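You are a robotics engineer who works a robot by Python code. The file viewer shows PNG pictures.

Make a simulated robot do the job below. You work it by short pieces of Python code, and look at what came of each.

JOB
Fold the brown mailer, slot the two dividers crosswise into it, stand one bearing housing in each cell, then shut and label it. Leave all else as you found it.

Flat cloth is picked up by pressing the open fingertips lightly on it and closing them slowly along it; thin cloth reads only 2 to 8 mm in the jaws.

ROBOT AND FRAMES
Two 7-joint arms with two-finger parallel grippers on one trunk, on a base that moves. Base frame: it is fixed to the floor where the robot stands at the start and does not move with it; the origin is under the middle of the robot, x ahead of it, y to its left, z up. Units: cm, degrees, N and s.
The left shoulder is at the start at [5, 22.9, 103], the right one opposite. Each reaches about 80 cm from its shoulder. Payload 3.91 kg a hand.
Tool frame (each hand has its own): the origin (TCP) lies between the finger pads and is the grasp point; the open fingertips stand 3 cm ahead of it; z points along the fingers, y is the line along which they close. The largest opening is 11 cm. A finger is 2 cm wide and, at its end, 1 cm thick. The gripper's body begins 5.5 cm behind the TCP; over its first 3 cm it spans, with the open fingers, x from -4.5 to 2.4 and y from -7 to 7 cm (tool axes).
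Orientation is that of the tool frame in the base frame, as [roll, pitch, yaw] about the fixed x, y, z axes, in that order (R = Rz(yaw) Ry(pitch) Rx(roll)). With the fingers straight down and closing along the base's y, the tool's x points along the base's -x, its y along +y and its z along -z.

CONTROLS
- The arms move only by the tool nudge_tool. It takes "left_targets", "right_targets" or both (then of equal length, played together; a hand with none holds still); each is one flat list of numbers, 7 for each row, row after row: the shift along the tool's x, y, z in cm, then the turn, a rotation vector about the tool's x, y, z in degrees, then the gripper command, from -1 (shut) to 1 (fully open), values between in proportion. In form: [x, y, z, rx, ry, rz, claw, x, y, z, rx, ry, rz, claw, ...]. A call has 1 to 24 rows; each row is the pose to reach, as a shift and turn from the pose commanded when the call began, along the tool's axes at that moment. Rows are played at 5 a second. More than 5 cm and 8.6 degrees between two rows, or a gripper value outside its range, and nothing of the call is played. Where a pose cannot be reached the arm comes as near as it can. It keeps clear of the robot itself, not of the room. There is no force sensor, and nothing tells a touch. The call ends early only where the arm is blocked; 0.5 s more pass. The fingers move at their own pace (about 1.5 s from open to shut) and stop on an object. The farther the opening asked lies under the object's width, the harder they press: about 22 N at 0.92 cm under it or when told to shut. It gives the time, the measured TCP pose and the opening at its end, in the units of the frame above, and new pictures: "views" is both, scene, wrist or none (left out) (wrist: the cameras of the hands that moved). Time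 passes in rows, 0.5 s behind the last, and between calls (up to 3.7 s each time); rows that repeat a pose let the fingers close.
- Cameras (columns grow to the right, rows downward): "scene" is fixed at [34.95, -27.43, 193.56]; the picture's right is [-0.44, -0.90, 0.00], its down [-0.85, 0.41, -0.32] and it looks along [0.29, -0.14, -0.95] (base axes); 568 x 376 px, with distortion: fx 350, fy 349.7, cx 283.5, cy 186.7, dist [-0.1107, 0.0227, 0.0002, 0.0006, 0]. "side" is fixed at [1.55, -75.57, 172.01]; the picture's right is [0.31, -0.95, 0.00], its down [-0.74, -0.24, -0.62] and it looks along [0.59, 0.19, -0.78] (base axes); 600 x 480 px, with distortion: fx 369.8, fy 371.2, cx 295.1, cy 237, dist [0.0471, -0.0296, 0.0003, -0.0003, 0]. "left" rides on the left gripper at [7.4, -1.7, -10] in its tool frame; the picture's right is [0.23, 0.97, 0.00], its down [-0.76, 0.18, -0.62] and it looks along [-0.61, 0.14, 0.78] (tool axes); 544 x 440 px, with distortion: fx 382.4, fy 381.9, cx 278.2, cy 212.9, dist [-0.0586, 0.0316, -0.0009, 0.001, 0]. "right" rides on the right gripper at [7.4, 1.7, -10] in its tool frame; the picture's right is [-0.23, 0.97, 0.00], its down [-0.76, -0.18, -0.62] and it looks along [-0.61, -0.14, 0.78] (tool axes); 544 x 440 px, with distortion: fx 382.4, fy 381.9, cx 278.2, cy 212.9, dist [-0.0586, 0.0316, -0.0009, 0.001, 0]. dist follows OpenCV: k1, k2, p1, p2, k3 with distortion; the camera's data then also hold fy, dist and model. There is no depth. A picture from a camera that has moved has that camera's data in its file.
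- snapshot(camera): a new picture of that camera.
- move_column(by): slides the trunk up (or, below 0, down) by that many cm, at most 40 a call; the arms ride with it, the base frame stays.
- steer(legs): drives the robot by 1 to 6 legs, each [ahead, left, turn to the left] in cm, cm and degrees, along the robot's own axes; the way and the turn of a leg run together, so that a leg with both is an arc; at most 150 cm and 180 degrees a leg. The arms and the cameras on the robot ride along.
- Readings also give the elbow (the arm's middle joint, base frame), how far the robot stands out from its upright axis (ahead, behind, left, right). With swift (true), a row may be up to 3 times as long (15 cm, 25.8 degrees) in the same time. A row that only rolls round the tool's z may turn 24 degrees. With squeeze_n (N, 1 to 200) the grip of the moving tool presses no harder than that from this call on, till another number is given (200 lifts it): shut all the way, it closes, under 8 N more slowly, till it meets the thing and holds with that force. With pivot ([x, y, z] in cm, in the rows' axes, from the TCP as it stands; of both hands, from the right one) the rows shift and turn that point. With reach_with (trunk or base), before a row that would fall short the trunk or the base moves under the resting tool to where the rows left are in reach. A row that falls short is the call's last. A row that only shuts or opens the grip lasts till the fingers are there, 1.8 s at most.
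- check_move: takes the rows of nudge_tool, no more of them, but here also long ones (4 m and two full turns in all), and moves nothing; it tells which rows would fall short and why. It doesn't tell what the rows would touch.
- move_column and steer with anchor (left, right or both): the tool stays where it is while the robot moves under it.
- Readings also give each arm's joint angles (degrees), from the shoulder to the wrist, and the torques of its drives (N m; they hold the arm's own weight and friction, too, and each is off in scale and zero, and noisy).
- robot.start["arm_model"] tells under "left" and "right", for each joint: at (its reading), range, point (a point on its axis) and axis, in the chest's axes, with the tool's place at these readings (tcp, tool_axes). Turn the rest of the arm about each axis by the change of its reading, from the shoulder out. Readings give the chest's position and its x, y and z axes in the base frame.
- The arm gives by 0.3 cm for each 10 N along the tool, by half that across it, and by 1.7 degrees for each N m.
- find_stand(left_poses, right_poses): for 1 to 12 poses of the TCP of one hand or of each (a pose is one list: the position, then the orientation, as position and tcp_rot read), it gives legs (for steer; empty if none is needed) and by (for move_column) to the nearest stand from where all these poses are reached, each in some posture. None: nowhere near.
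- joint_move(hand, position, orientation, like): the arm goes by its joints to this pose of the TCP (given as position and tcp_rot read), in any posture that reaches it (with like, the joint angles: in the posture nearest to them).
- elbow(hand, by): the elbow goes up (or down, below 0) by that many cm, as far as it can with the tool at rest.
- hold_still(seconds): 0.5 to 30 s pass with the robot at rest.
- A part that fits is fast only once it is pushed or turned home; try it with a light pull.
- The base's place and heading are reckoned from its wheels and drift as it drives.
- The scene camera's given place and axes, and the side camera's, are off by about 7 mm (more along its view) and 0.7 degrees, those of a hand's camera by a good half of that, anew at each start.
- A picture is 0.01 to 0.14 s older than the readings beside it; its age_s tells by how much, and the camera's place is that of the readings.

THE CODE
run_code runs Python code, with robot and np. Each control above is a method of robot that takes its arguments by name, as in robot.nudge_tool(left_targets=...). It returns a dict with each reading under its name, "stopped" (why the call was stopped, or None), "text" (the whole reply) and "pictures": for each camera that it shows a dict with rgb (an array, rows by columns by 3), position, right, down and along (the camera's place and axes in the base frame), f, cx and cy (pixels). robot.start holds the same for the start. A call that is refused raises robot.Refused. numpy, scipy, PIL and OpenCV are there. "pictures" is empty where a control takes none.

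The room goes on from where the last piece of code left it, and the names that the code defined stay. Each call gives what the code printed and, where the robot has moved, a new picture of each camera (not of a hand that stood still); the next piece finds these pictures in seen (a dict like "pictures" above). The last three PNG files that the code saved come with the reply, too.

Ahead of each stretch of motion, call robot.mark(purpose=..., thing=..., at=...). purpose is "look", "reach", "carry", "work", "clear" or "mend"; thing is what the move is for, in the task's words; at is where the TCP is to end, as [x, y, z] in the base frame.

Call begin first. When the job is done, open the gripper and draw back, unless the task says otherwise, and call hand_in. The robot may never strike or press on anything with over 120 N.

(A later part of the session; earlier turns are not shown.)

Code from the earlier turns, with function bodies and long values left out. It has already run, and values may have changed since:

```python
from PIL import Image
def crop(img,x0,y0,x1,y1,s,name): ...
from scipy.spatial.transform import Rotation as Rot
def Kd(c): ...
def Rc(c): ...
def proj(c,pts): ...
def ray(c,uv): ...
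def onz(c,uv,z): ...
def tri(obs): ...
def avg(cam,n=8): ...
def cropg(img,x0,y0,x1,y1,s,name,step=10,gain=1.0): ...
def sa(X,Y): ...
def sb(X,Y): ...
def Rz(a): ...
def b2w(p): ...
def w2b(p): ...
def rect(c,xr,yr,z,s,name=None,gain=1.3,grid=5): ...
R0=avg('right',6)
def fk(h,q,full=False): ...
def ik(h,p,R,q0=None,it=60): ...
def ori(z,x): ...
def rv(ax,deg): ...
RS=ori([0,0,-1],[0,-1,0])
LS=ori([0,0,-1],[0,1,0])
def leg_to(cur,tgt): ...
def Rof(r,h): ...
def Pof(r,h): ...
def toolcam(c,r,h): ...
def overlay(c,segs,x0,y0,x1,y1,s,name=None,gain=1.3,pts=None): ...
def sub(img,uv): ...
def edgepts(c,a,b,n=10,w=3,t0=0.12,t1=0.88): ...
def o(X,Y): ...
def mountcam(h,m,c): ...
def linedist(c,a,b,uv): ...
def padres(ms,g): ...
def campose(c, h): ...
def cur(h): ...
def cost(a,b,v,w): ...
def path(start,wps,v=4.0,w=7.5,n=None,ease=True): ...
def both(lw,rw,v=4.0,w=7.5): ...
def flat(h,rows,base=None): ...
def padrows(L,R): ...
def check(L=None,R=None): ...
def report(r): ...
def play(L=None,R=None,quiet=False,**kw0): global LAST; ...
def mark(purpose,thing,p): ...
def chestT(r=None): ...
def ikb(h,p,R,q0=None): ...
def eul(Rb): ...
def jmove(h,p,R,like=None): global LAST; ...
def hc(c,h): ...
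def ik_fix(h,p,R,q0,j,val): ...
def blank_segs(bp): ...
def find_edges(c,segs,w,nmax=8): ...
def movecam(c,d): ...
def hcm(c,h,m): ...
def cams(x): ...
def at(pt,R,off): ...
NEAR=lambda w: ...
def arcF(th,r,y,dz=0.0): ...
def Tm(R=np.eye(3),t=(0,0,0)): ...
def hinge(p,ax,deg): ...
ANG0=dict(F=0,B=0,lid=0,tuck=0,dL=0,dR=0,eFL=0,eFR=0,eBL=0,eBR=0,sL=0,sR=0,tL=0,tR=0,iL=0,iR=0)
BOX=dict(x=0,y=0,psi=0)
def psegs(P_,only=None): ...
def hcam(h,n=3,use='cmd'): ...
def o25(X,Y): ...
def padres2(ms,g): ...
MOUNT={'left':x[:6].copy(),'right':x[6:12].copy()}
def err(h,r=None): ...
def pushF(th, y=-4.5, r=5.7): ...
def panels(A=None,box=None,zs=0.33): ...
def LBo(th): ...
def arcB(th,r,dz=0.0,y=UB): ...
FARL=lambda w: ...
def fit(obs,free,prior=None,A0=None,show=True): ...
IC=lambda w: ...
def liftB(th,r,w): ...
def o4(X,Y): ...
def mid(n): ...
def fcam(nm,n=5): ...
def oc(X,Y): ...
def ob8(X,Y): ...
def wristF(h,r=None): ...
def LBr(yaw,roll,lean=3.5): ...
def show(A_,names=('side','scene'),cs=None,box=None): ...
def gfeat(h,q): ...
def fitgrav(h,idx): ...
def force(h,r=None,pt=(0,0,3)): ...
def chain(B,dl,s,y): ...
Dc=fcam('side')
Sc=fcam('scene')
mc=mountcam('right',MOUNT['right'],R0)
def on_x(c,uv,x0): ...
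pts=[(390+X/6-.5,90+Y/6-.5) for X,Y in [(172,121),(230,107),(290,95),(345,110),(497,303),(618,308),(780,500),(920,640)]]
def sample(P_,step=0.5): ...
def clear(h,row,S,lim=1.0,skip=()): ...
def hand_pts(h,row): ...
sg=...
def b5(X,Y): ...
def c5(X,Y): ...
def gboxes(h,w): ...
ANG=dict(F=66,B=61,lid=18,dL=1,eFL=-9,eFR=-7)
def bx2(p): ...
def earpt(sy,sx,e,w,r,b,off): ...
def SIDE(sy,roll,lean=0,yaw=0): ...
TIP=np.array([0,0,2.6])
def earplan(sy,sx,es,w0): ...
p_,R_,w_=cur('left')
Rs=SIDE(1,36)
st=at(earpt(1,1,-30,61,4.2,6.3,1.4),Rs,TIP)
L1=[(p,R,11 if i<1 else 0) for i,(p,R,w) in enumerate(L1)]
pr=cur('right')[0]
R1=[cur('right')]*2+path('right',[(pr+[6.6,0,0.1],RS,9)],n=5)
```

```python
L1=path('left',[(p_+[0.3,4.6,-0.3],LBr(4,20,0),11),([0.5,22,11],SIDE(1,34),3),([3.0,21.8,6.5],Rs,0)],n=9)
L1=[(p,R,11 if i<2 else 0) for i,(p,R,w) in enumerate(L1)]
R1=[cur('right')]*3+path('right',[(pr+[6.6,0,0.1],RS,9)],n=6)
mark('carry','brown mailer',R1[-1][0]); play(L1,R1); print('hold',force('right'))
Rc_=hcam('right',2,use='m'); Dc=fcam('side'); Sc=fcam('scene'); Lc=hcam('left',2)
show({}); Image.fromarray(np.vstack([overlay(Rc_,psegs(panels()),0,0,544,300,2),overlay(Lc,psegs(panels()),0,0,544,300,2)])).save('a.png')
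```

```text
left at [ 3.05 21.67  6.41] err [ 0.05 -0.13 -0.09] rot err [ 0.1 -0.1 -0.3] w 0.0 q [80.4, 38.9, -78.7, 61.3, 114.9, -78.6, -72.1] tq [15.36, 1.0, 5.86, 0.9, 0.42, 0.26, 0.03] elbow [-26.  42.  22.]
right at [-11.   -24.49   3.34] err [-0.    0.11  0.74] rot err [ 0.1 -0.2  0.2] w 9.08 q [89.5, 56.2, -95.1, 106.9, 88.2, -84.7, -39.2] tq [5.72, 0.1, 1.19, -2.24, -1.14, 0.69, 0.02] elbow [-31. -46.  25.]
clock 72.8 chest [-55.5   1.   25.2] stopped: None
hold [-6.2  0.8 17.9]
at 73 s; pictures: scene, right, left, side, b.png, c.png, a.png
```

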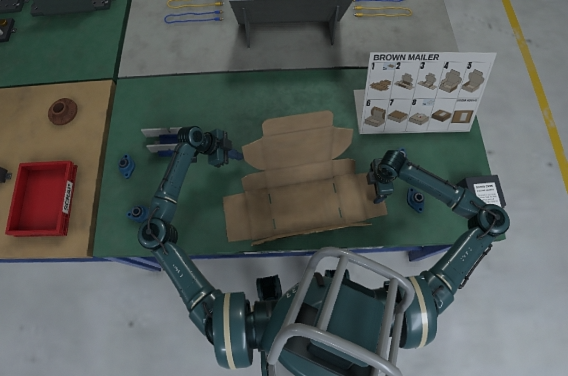

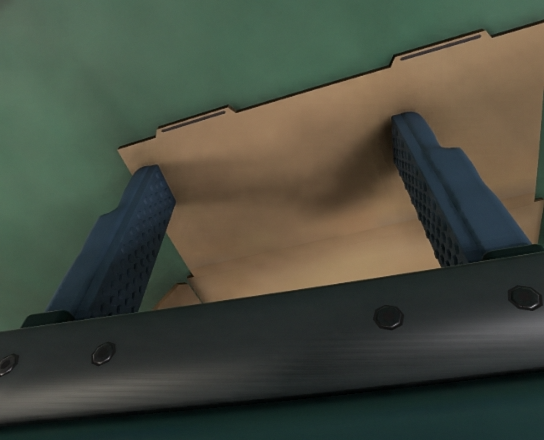

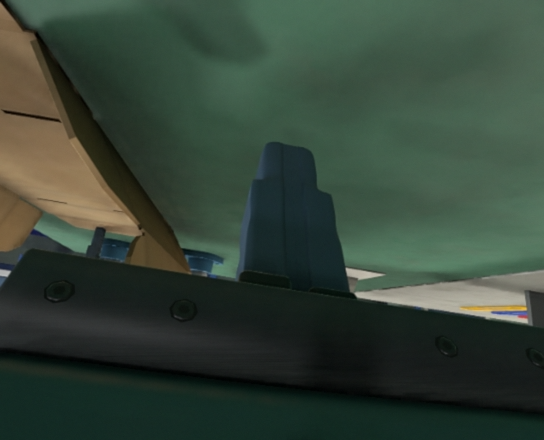

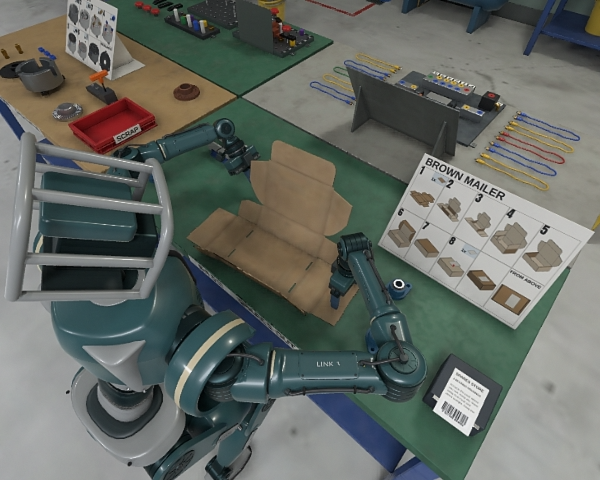

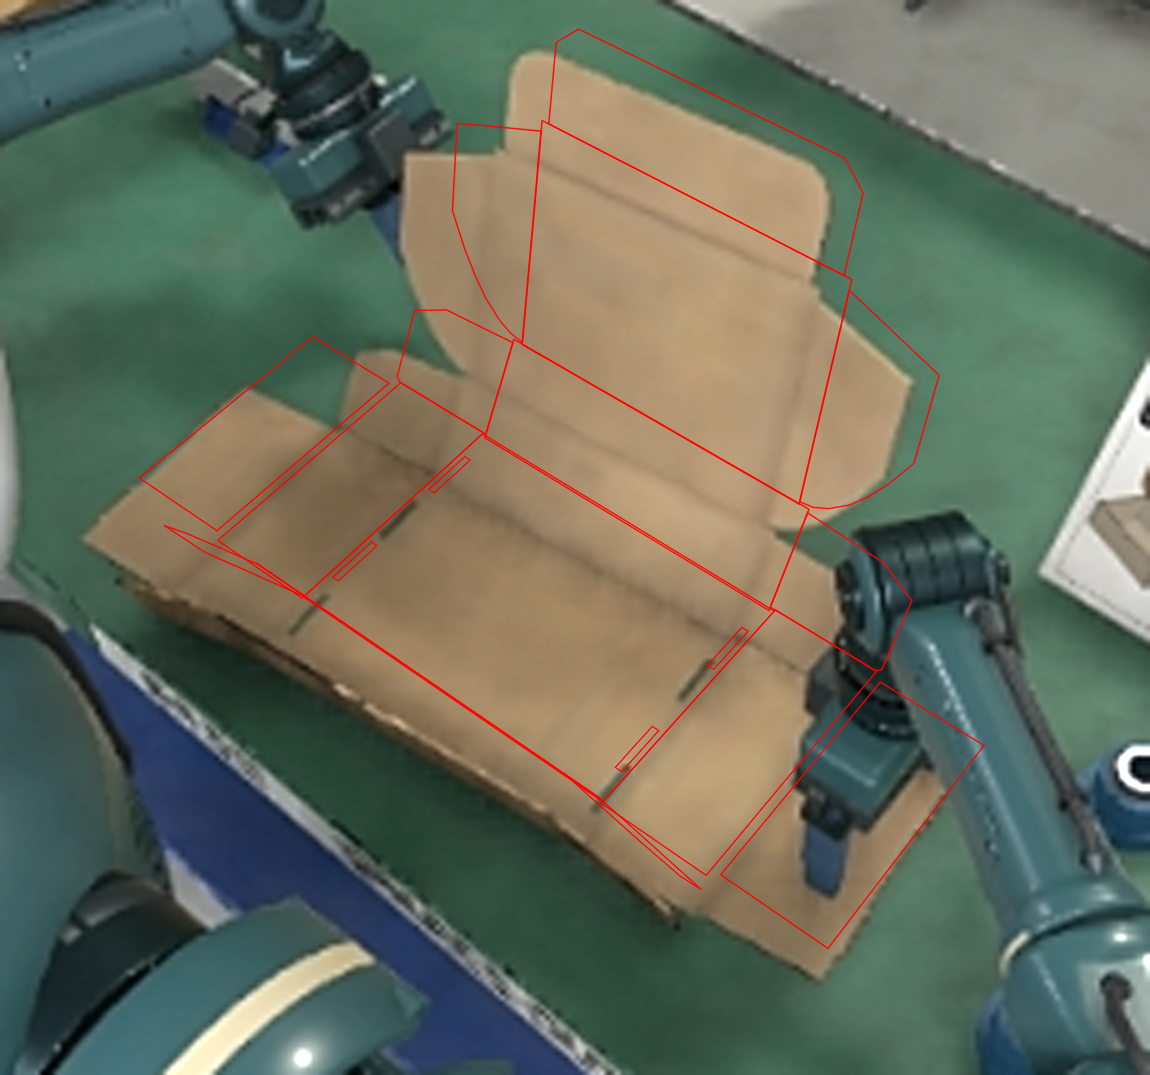

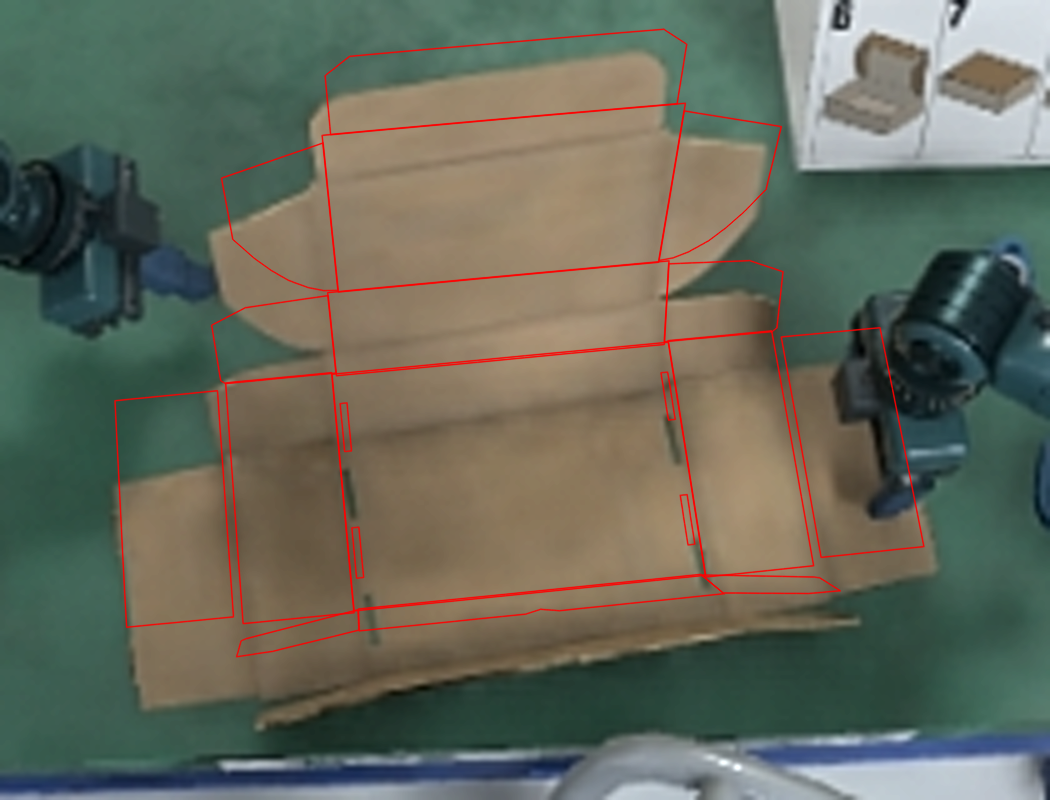

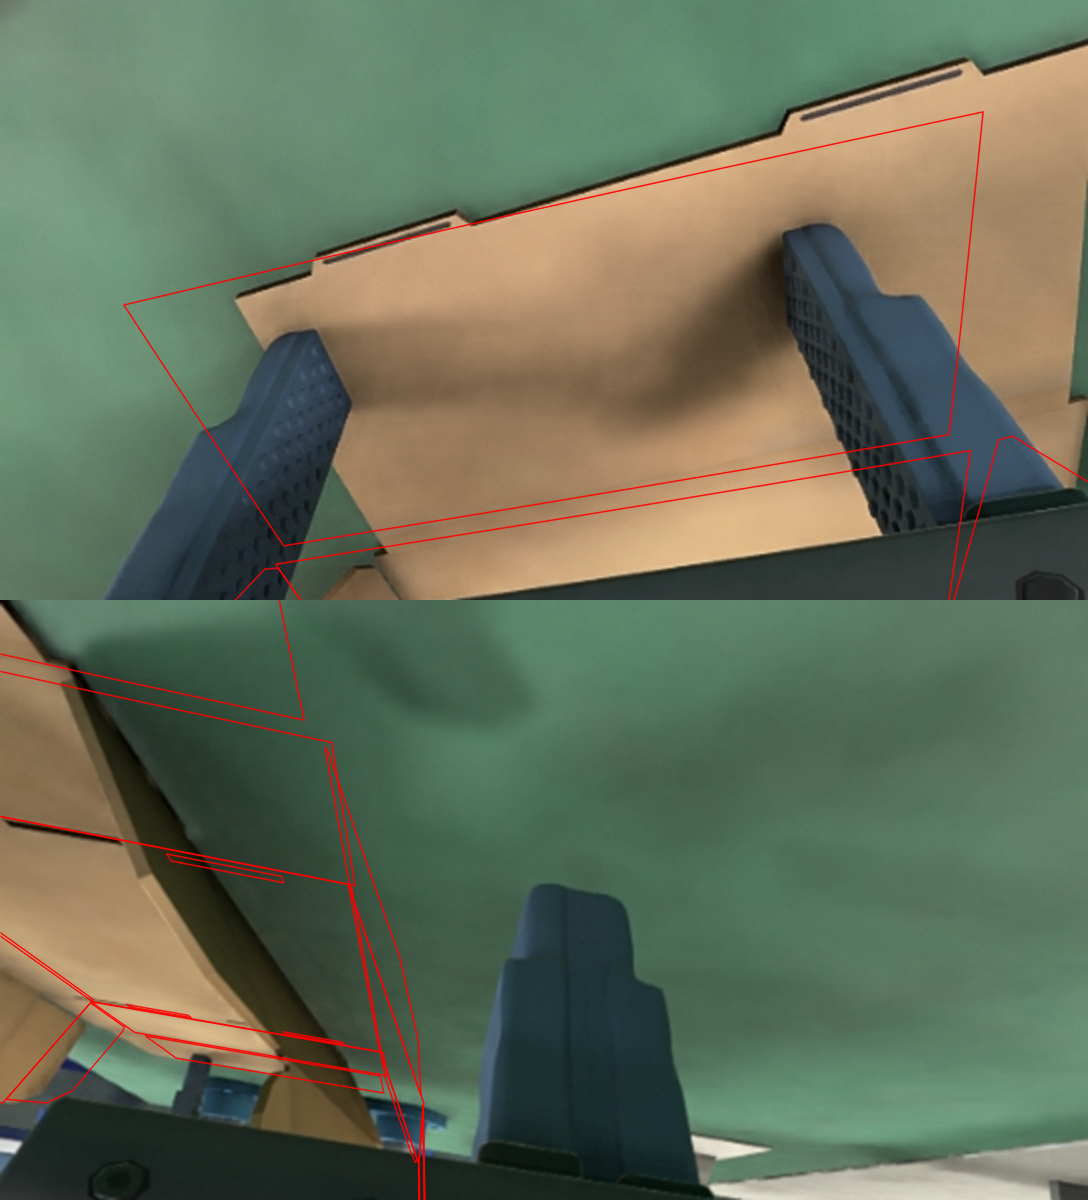

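```python
def o2(X,Y): return (X/2-.5,Y/2-.5)
ob=[(Dc,'iL',1,b5(81,540)),(Dc,'iL',2,b5(249,386)),(Dc,'iR',1,b5(820,981)),(Dc,'dL',7,b5(406,153)),(Dc,'dR',7,b5(913,381)),
(Sc,'iL',1,c5(141,710)),(Sc,'iL',2,c5(113,486)),(Sc,'iR',1,c5(938,570)),(Sc,'dL',7,c5(208,236)),(Sc,'dR',7,c5(769,146)),(Sc,'eFR',3,c5(859,622)),(Sc,'eFL',3,c5(257,729)),(Sc,'F',5,c5(370,691)),(Sc,'F',1,c5(740,630)),
(Rc_,'iR',2,o2(236,298)),(Rc_,'sR',1,o2(1072,402)),(Rc_,'sR',2,o2(376,554))]
A_=fit(ob,['x','y','psi','B','lid','F','eFL','eFR'],{'x':5,'psi':8},{'x':-15,'psi':4})
def upd(A_):
    for k,v in A_.items(): (ANG if k in ANG0 else BOX)[k]=v
upd(A_); show({})
def earplan(sy,sx,es,w0,rolls,leans):
    out=[]
    for e in es:
        dw=9*np.cos(np.radians(max(e,0)))*min(1,max(e,0)/15)
        R_=SIDE(sy,np.interp(e,[0,60,160],rolls),np.interp(e,[0,60,160],leans),BOX['psi']); rr=np.interp(e,[-30,20],[4.2,3.0])
        out.append(((at(earpt(sy,sx,e,w0+dw,rr,5.9,1.2),R_,TIP),R_,0),e,w0+dw))
    return out
def earcheck(h,pl,nm,extra={}):
    for row,e,w_ in pl:
        en='e'+nm+h[0].upper(); S=sample(panels({nm:w_,en:max(e,ANG.get(en,0)),**extra}))
        q,er,_,el,mg=ikb(h,row[0],row[1]); print(nm,e,row[0].round(1),'margin',round(mg),round(er,1),clear(h,row,S))
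PBk=earplan(1,1,(-28,-8,15,40,65,90,112,130,145),ANG['B'],[36,36,15],[0,0,-6]); earcheck('left',PBk,'B')
PFr=earplan(1,-1,(-32,-10,15,40,65,90,112,130,145),ANG['F'],[28,24,12],[20,12,4]); earcheck('left',PFr,'F',{'eBL':72})
```

```text
{'x': -14.99, 'y': -0.24, 'psi': 4.13, 'B': 66.96, 'lid': 1.95, 'F': 72.0, 'eFL': -9.48, 'eFR': -8.04} res [ 0.3  0.7  1.   0.6  0.8  0.6  1.4  1.1  1.   0.4  0.4  0.2  2.1  1.
  3.6 12.9  2.7]
B -28 [-2.7 18.3  4.6] margin 40 0.0 motor/dL:0.8
B -8 [-4.7 19.2  4.9] margin 41 0.0 f-/eBL:-0.3
B 15 [-7.6 19.3  5.4] margin 43 0.0 f+/eBL:0.9 f-/eBL:-0.3
B 40 [-9.8 18.4  6. ] margin 40 0.0 f+/eBL:0.6 f-/eBL:0.0
B 65 [-11.4  16.6   6.8] margin 35 0.0 f+/eBL:0.3 f-/eBL:0.0
B 90 [-11.9  14.    7.5] margin 32 0.0 f+/eBL:0.2 f-/eBL:0.2
B 112 [-11.5  11.5   7.9] margin 33 0.0 f+/eBL:0.0 f-/eBL:0.3
B 130 [-10.7   9.6   7.8] margin 36 0.0 f+/eBL:0.2 f-/eBL:0.5
B 145 [-9.7  8.3  7.5] margin 39 0.0 f+/eBL:0.1 f-/eBL:0.7
F -32 [-29.   15.8   5.1] margin 9 0.0 f+/eFL:-0.2
F -10 [-27.1  17.2   5.2] margin 13 0.0 f+/eFL:-0.4 f-/eFL:-0.5
F 15 [-24.1  17.8   5.5] margin 18 0.0 f+/eFL:-0.6 f-/eFL:0.1
F 40 [-21.8  17.2   6. ] margin 21 0.0 f+/eFL:-0.3 f-/eFL:0.5
F 65 [-20.1  15.5   6.6] margin 23 0.0 f+/eFL:0.1 f-/eFL:0.4
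F 90 [-19.3  13.    7.3] margin 24 0.0 f+/eFL:0.3 f-/eFL:0.2
F 112 [-19.4  10.6   7.6] margin 24 0.0 f+/eFL:0.3 f-/eFL:0.1
F 130 [-20.1   8.7   7.6] margin 23 0.0 f+/eFL:0.5 f-/eFL:0.1
F 145 [-21.1   7.3   7.3] margin 22 0.0 f+/eFL:0.7 f-/eFL:0.1
at 73 s; pictures: b.png, c.png
```

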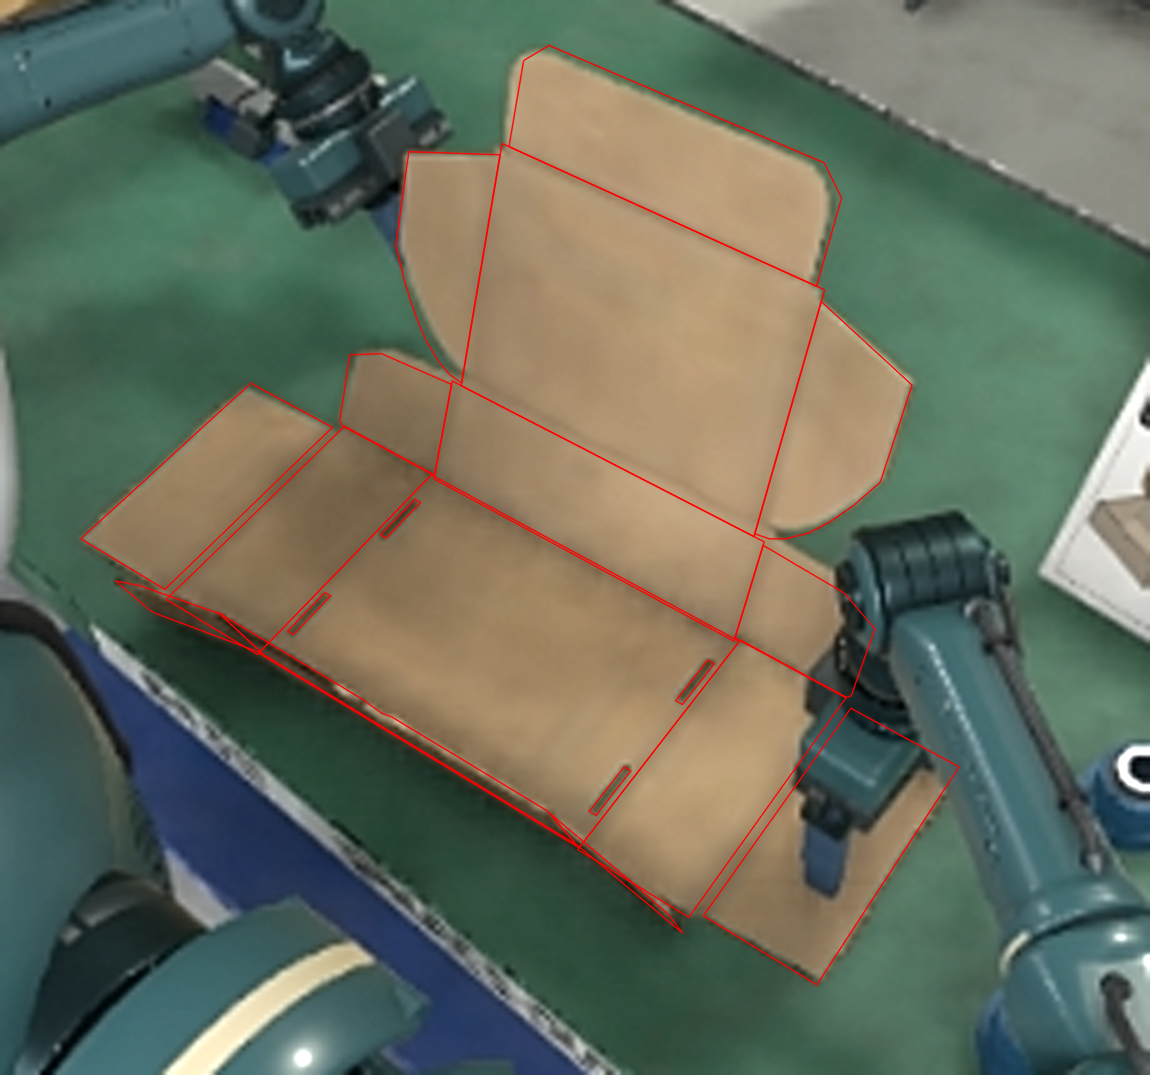

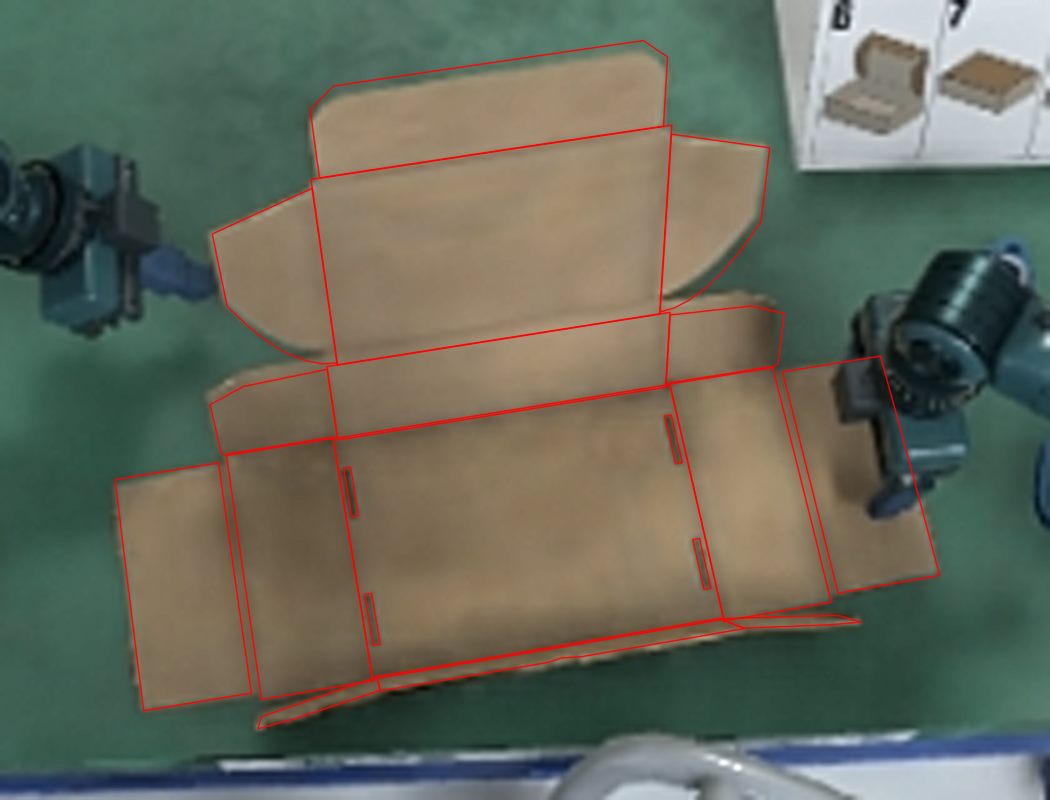

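```python
ob=ob[:12]+[ob[14],ob[16]]+[(Sc,'dL',0,c5(331,352)),(Sc,'dR',0,c5(659,297)),(Dc,'dR',0,b5(770,526)),(Dc,'dL',0,b5(471,380)),(Sc,'eBL',3,c5(208,391)),(Dc,'eBL',3,b5(352,357)),(Sc,'eBR',3,c5(777,302)),(Lc,'eBL',3,o2(146,875-600)),(Lc,'eBL',1,o2(68,682-600))]
A_=fit(ob,['x','y','psi','B','lid','F','eFL','eFR','dL','dR'],{'x':5,'psi':8,'dL':3,'dR':3},{'B':55,'lid':18})
upd(A_); show({}); overlay(Lc,psegs(panels()),0,0,300,300,3,'a.png',1.6)
```

```text
{'x': -15.12, 'y': -0.23, 'psi': 4.24, 'B': 54.41, 'lid': 19.22, 'F': 73.56, 'eFL': -9.32, 'eFR': -8.43, 'dL': 1.68, 'dR': -1.05} res [0.5 0.3 1.3 1.  1.1 0.9 0.9 1.3 0.8 0.6 0.4 0.2 1.5 3.5 0.7 1.1 1.1 0.6
 0.8 1.7 0.5 4.6 1.4]
at 73 s; pictures: b.png, c.png, a.png
```

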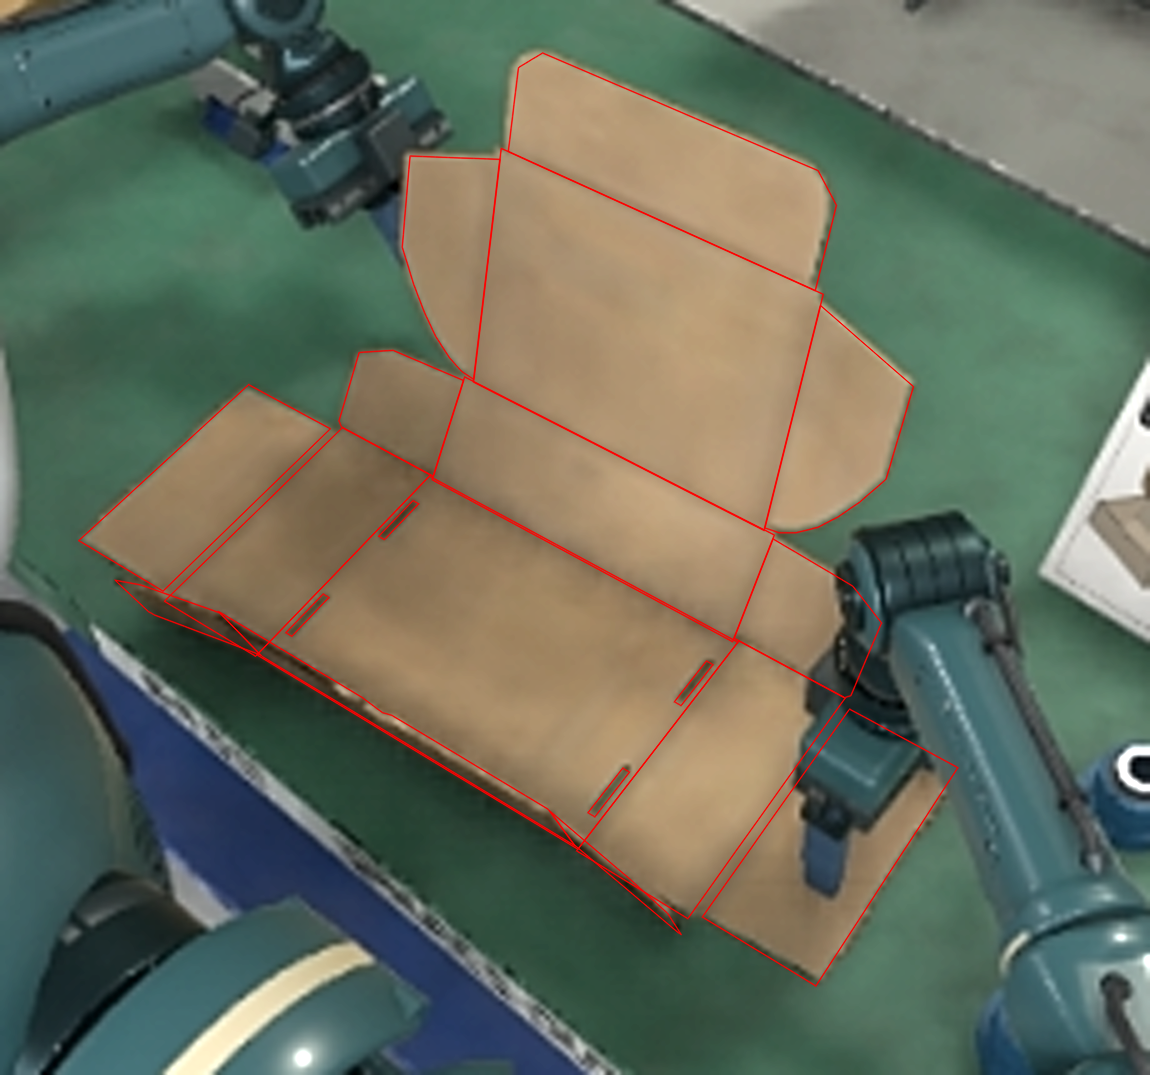

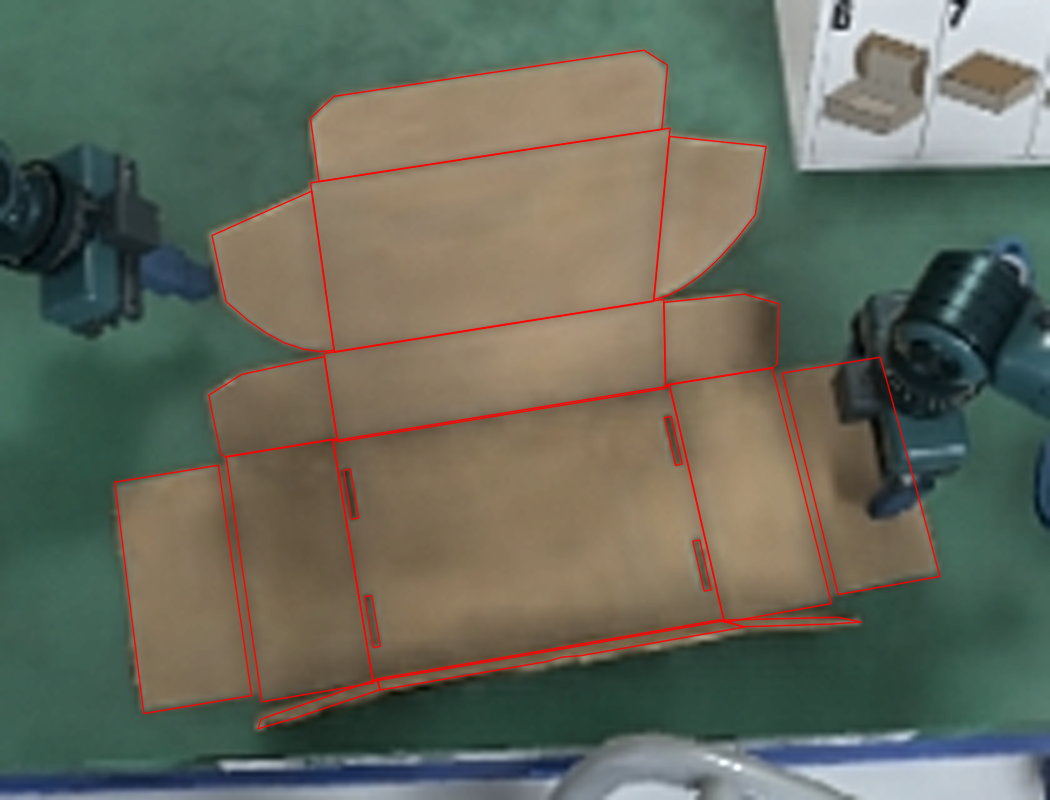

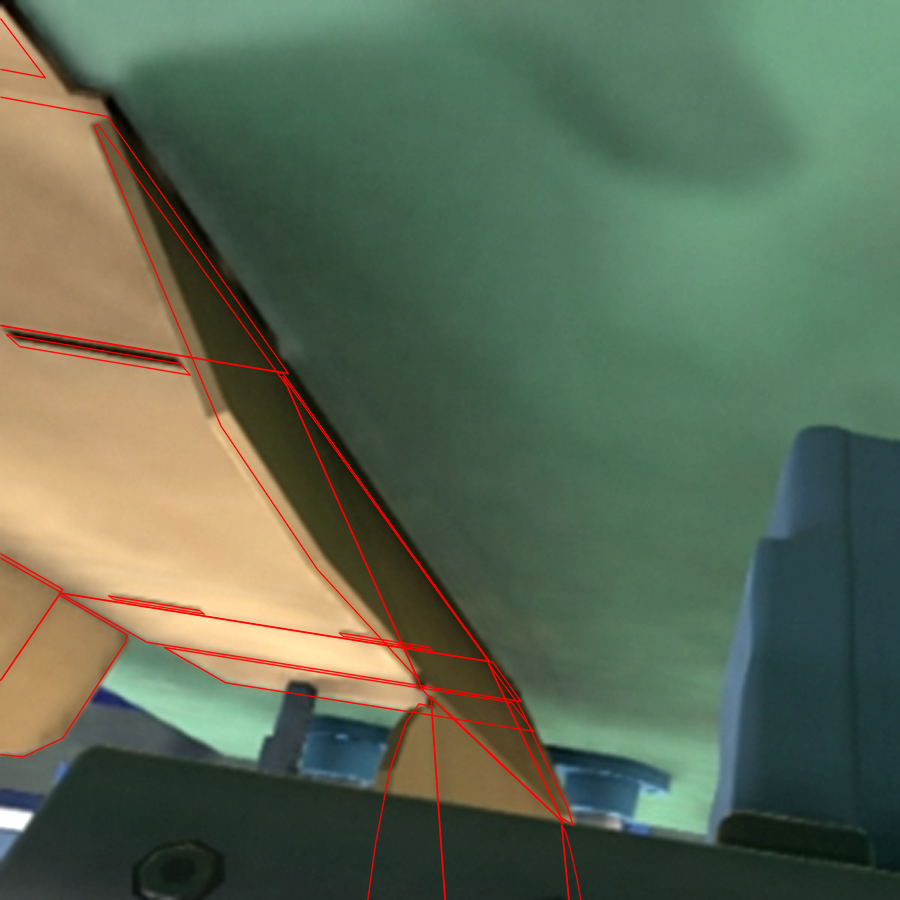

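```python
ANG.update(dL=1,dR=0)
PBk=earplan(1,1,(-30,-8,15,40,65,90,112,130,145),ANG['B'],[36,36,15],[4,0,-6]); earcheck('left',PBk,'B')
st=PBk[0][0]; L1=path('left',[([-0.6,20.5,5],st[1],0),st],n=3)+[p[0] for p in PBk[1:]]
S=sample(panels())
for row in L1[:3]: print(row[0].round(1),clear('left',row,S))
def steps(h,rows):
    a=[cur(h)]+list(rows); return [(round(float(np.linalg.norm(a[i+1][0]-a[i][0])),1),round(float(np.degrees(Rot.from_matrix(a[i+1][1]@a[i][1].T).magnitude())),1)) for i in range(len(rows))]
print(steps('left',L1))
```

```text
B -30 [-2.2 18.3  3.4] margin 38 0.0 f-/eBL:0.9 motor/dL:0.9 low:4.1
B -8 [-4.2 19.3  4.1] margin 38 0.0 f+/eBL:0.6 f-/eBL:-0.7
B 15 [-7.  19.4  5.2] margin 40 0.0 f+/eBL:0.4 f-/eBL:-0.6
B 40 [-9.1 18.5  6.3] margin 42 0.0 f+/eBL:0.6 f-/eBL:-0.0
B 65 [-10.5  16.7   7.4] margin 37 0.0 f+/eBL:0.3 f-/eBL:0.0 rail/dL:1.0
B 90 [-10.9  14.1   8.3] margin 35 0.0 f+/eBL:0.2 f-/eBL:0.2
B 112 [-10.4  11.6   8.6] margin 36 0.0 f+/eBL:0.0 f-/eBL:0.3
B 130 [-9.6  9.7  8.4] margin 38 0.0 f+/eBL:0.2 f-/eBL:0.5
B 145 [-8.7  8.4  7.8] margin 39 0.0 f+/eBL:0.1 f-/eBL:0.7
[ 1.3 21.4  5.9] 
[-1.4 19.7  4.3] 
[-2.2 18.3  3.4] f-/eBL:0.9 motor/dL:0.9 low:4.1
[(1.8, 2.4), (3.6, 3.4), (1.8, 0.0), (2.4, 0.0), (3.0, 1.0), (2.6, 1.7), (2.6, 1.9), (2.8, 5.5), (2.5, 4.8), (2.1, 3.9), (1.7, 3.3)]
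at 73 s; pictures: none, as the robot has not moved
```

```python
pr=cur('right')[0]; R1=path('right',[(pr+[-0.15,0,-0.35],RS,9)],n=2)
mark('work','brown mailer back left ear',L1[-1][0]); play(L1,R1); print(force('left'),'hold',force('right'))
Lc=hcam('left',2); Dc=fcam('side'); Sc=fcam('scene')
A_=dict(eBL=142,B=48); show(A_); overlay(Lc,psegs(panels(A_)),0,0,544,330,2.5,'a.png')
```

```text
left at [-8.73  8.29  7.84] err [-0.02 -0.09  0.01] rot err [-0.2 -0.1 -0.1] w 0.0 q [89.7, 36.6, -88.3, 103.3, 91.6, -72.7, -20.5] tq [12.07, 0.15, 6.45, -0.19, -0.05, 0.37, -0.05] elbow [-24.  41.  25.]
right at [-10.81 -24.67   3.27] err [ 0.34 -0.07  1.02] rot err [-0.3 -0.1 -0.3] w 9.03 q [89.7, 56.2, -95.0, 106.5, 88.2, -85.3, -38.9] tq [3.19, -1.2, -0.71, 0.69, 0.34, 1.15, -0.11] elbow [-31. -47.  25.]
clock 76.0 chest [-55.6   1.   25.1] stopped: None
[-0.5  0.3  0.6] hold [-2.1 -4.8 23.9]
at 76 s; pictures: scene, left, side, b.png, c.png, a.png
```

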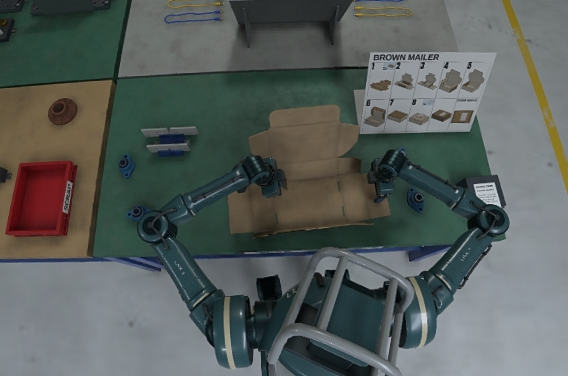

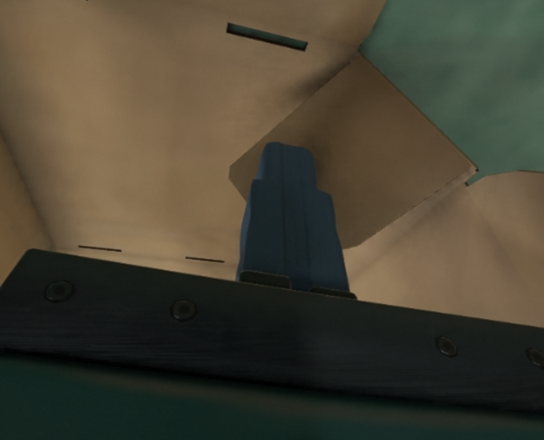

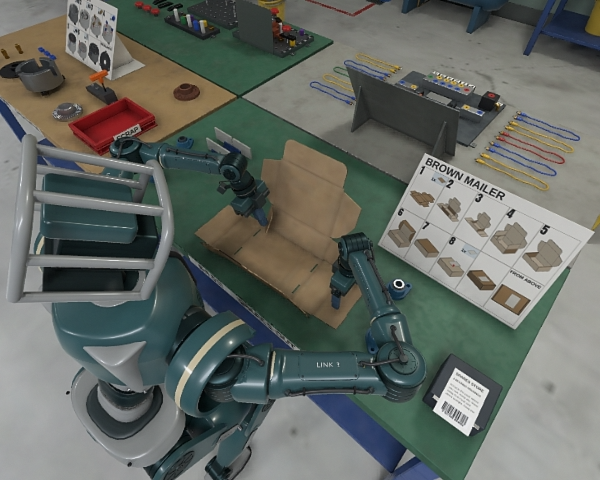

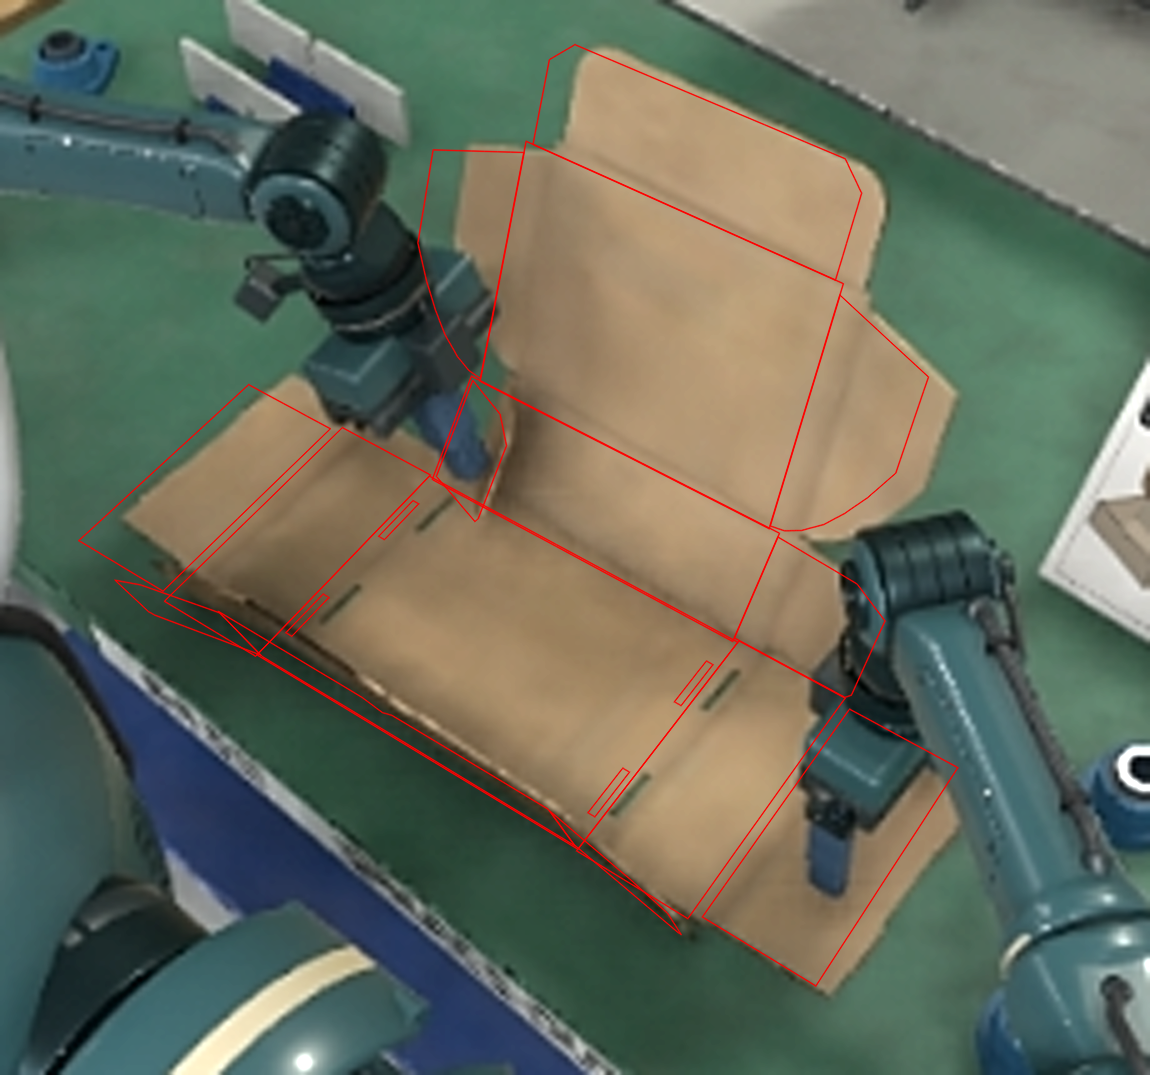

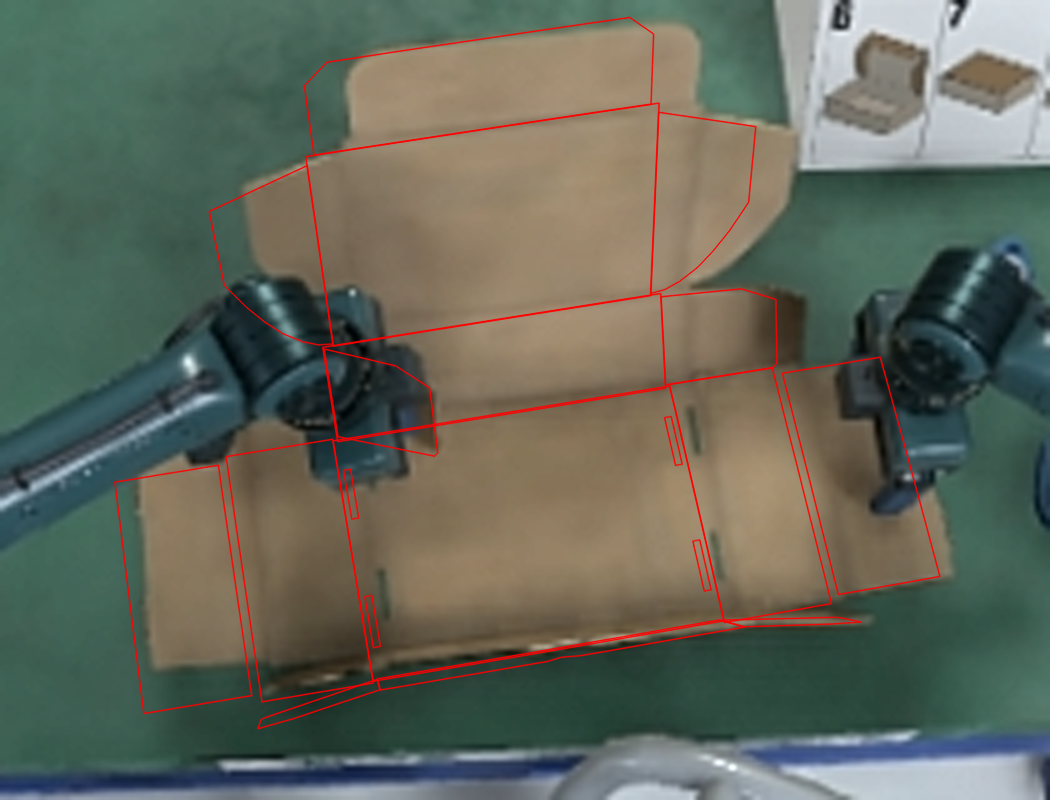

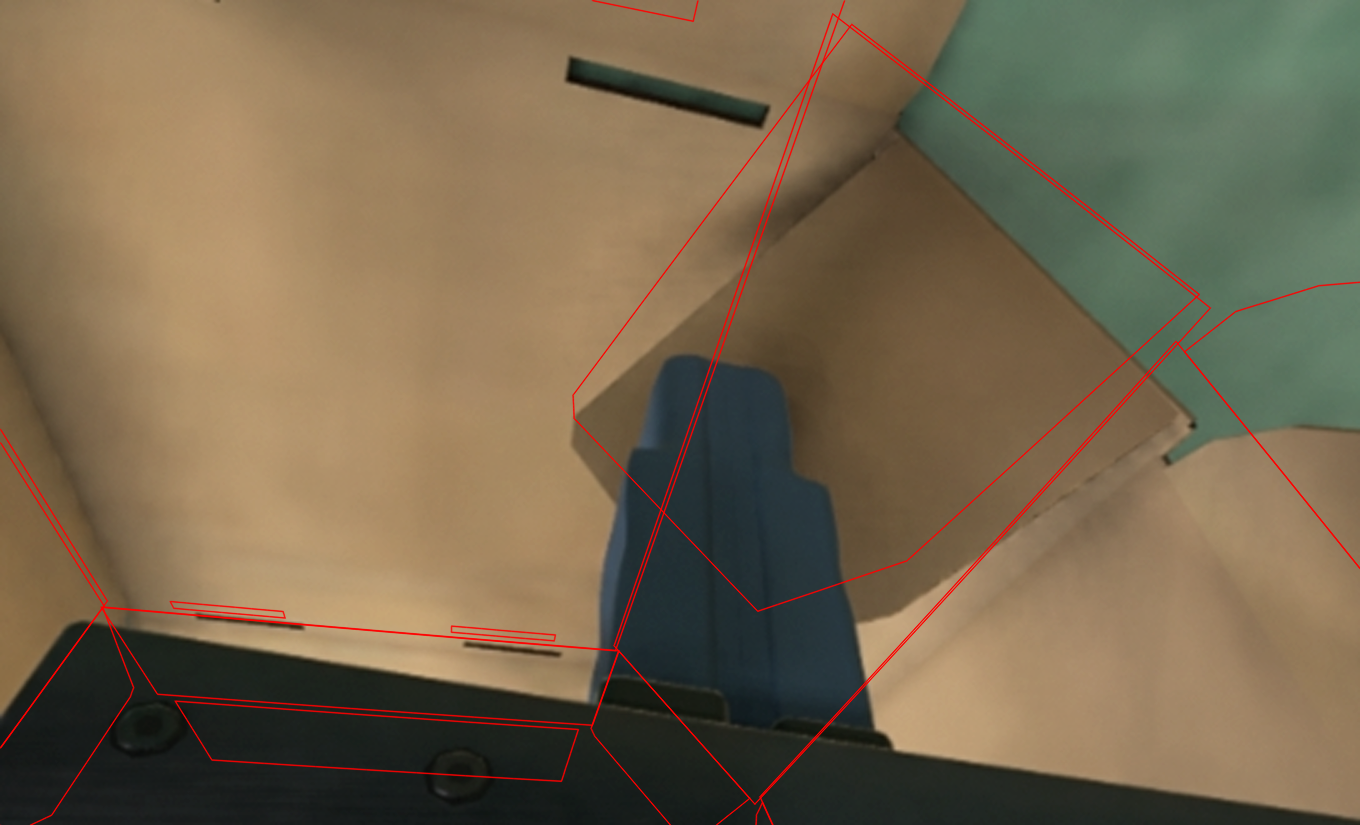

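```python
ob=[(Dc,'iL',1,b5(121,519)),(Dc,'iR',1,b5(829,997)),(Dc,'dL',7,b5(469,145)),(Dc,'dR',7,b5(959,395)),
(Sc,'iL',1,c5(153,668)),(Sc,'iR',1,c5(956,577)),(Sc,'dL',7,c5(242,187)),(Sc,'dR',7,c5(797,132)),(Sc,'dR',0,c5(690,287)),(Sc,'eFL',3,c5(266,690)),(Sc,'eFR',3,c5(873,620)),
(Lc,'slotL1',0,o25(566,81)),(Lc,'slotL1',1,o25(763,128)),(Lc,'slotR1',0,o25(464,644)),(Lc,'slotR1',1,o25(561,654)),(Lc,'slotR-1',1,o25(196,615)),(Lc,'dL',0,o25(1166,463)),(Lc,'eBL',1,o25(575,413)),(Lc,'eBL',3,o25(800,635))]
A_=fit(ob[:-1],['x','y','psi','B','lid','eBL','dL','dR'],{'x':5,'y':5,'psi':8,'dL':5,'dR':3},{'B':50,'lid':18,'eBL':125})
upd(A_); show({}); overlay(Lc,psegs(panels()),0,0,544,330,2.5,'a.png')
```

```text
{'x': -13.97, 'y': -1.38, 'psi': 1.25, 'B': 55.24, 'lid': 14.3, 'eBL': 129.96, 'dL': -0.77, 'dR': -0.25} res [1.  0.7 0.2 0.6 1.3 0.9 0.2 0.5 2.1 0.9 0.5 1.  1.1 0.7 1.7 1.3 2.9 1.9]
at 76 s; pictures: b.png, c.png, a.png
```

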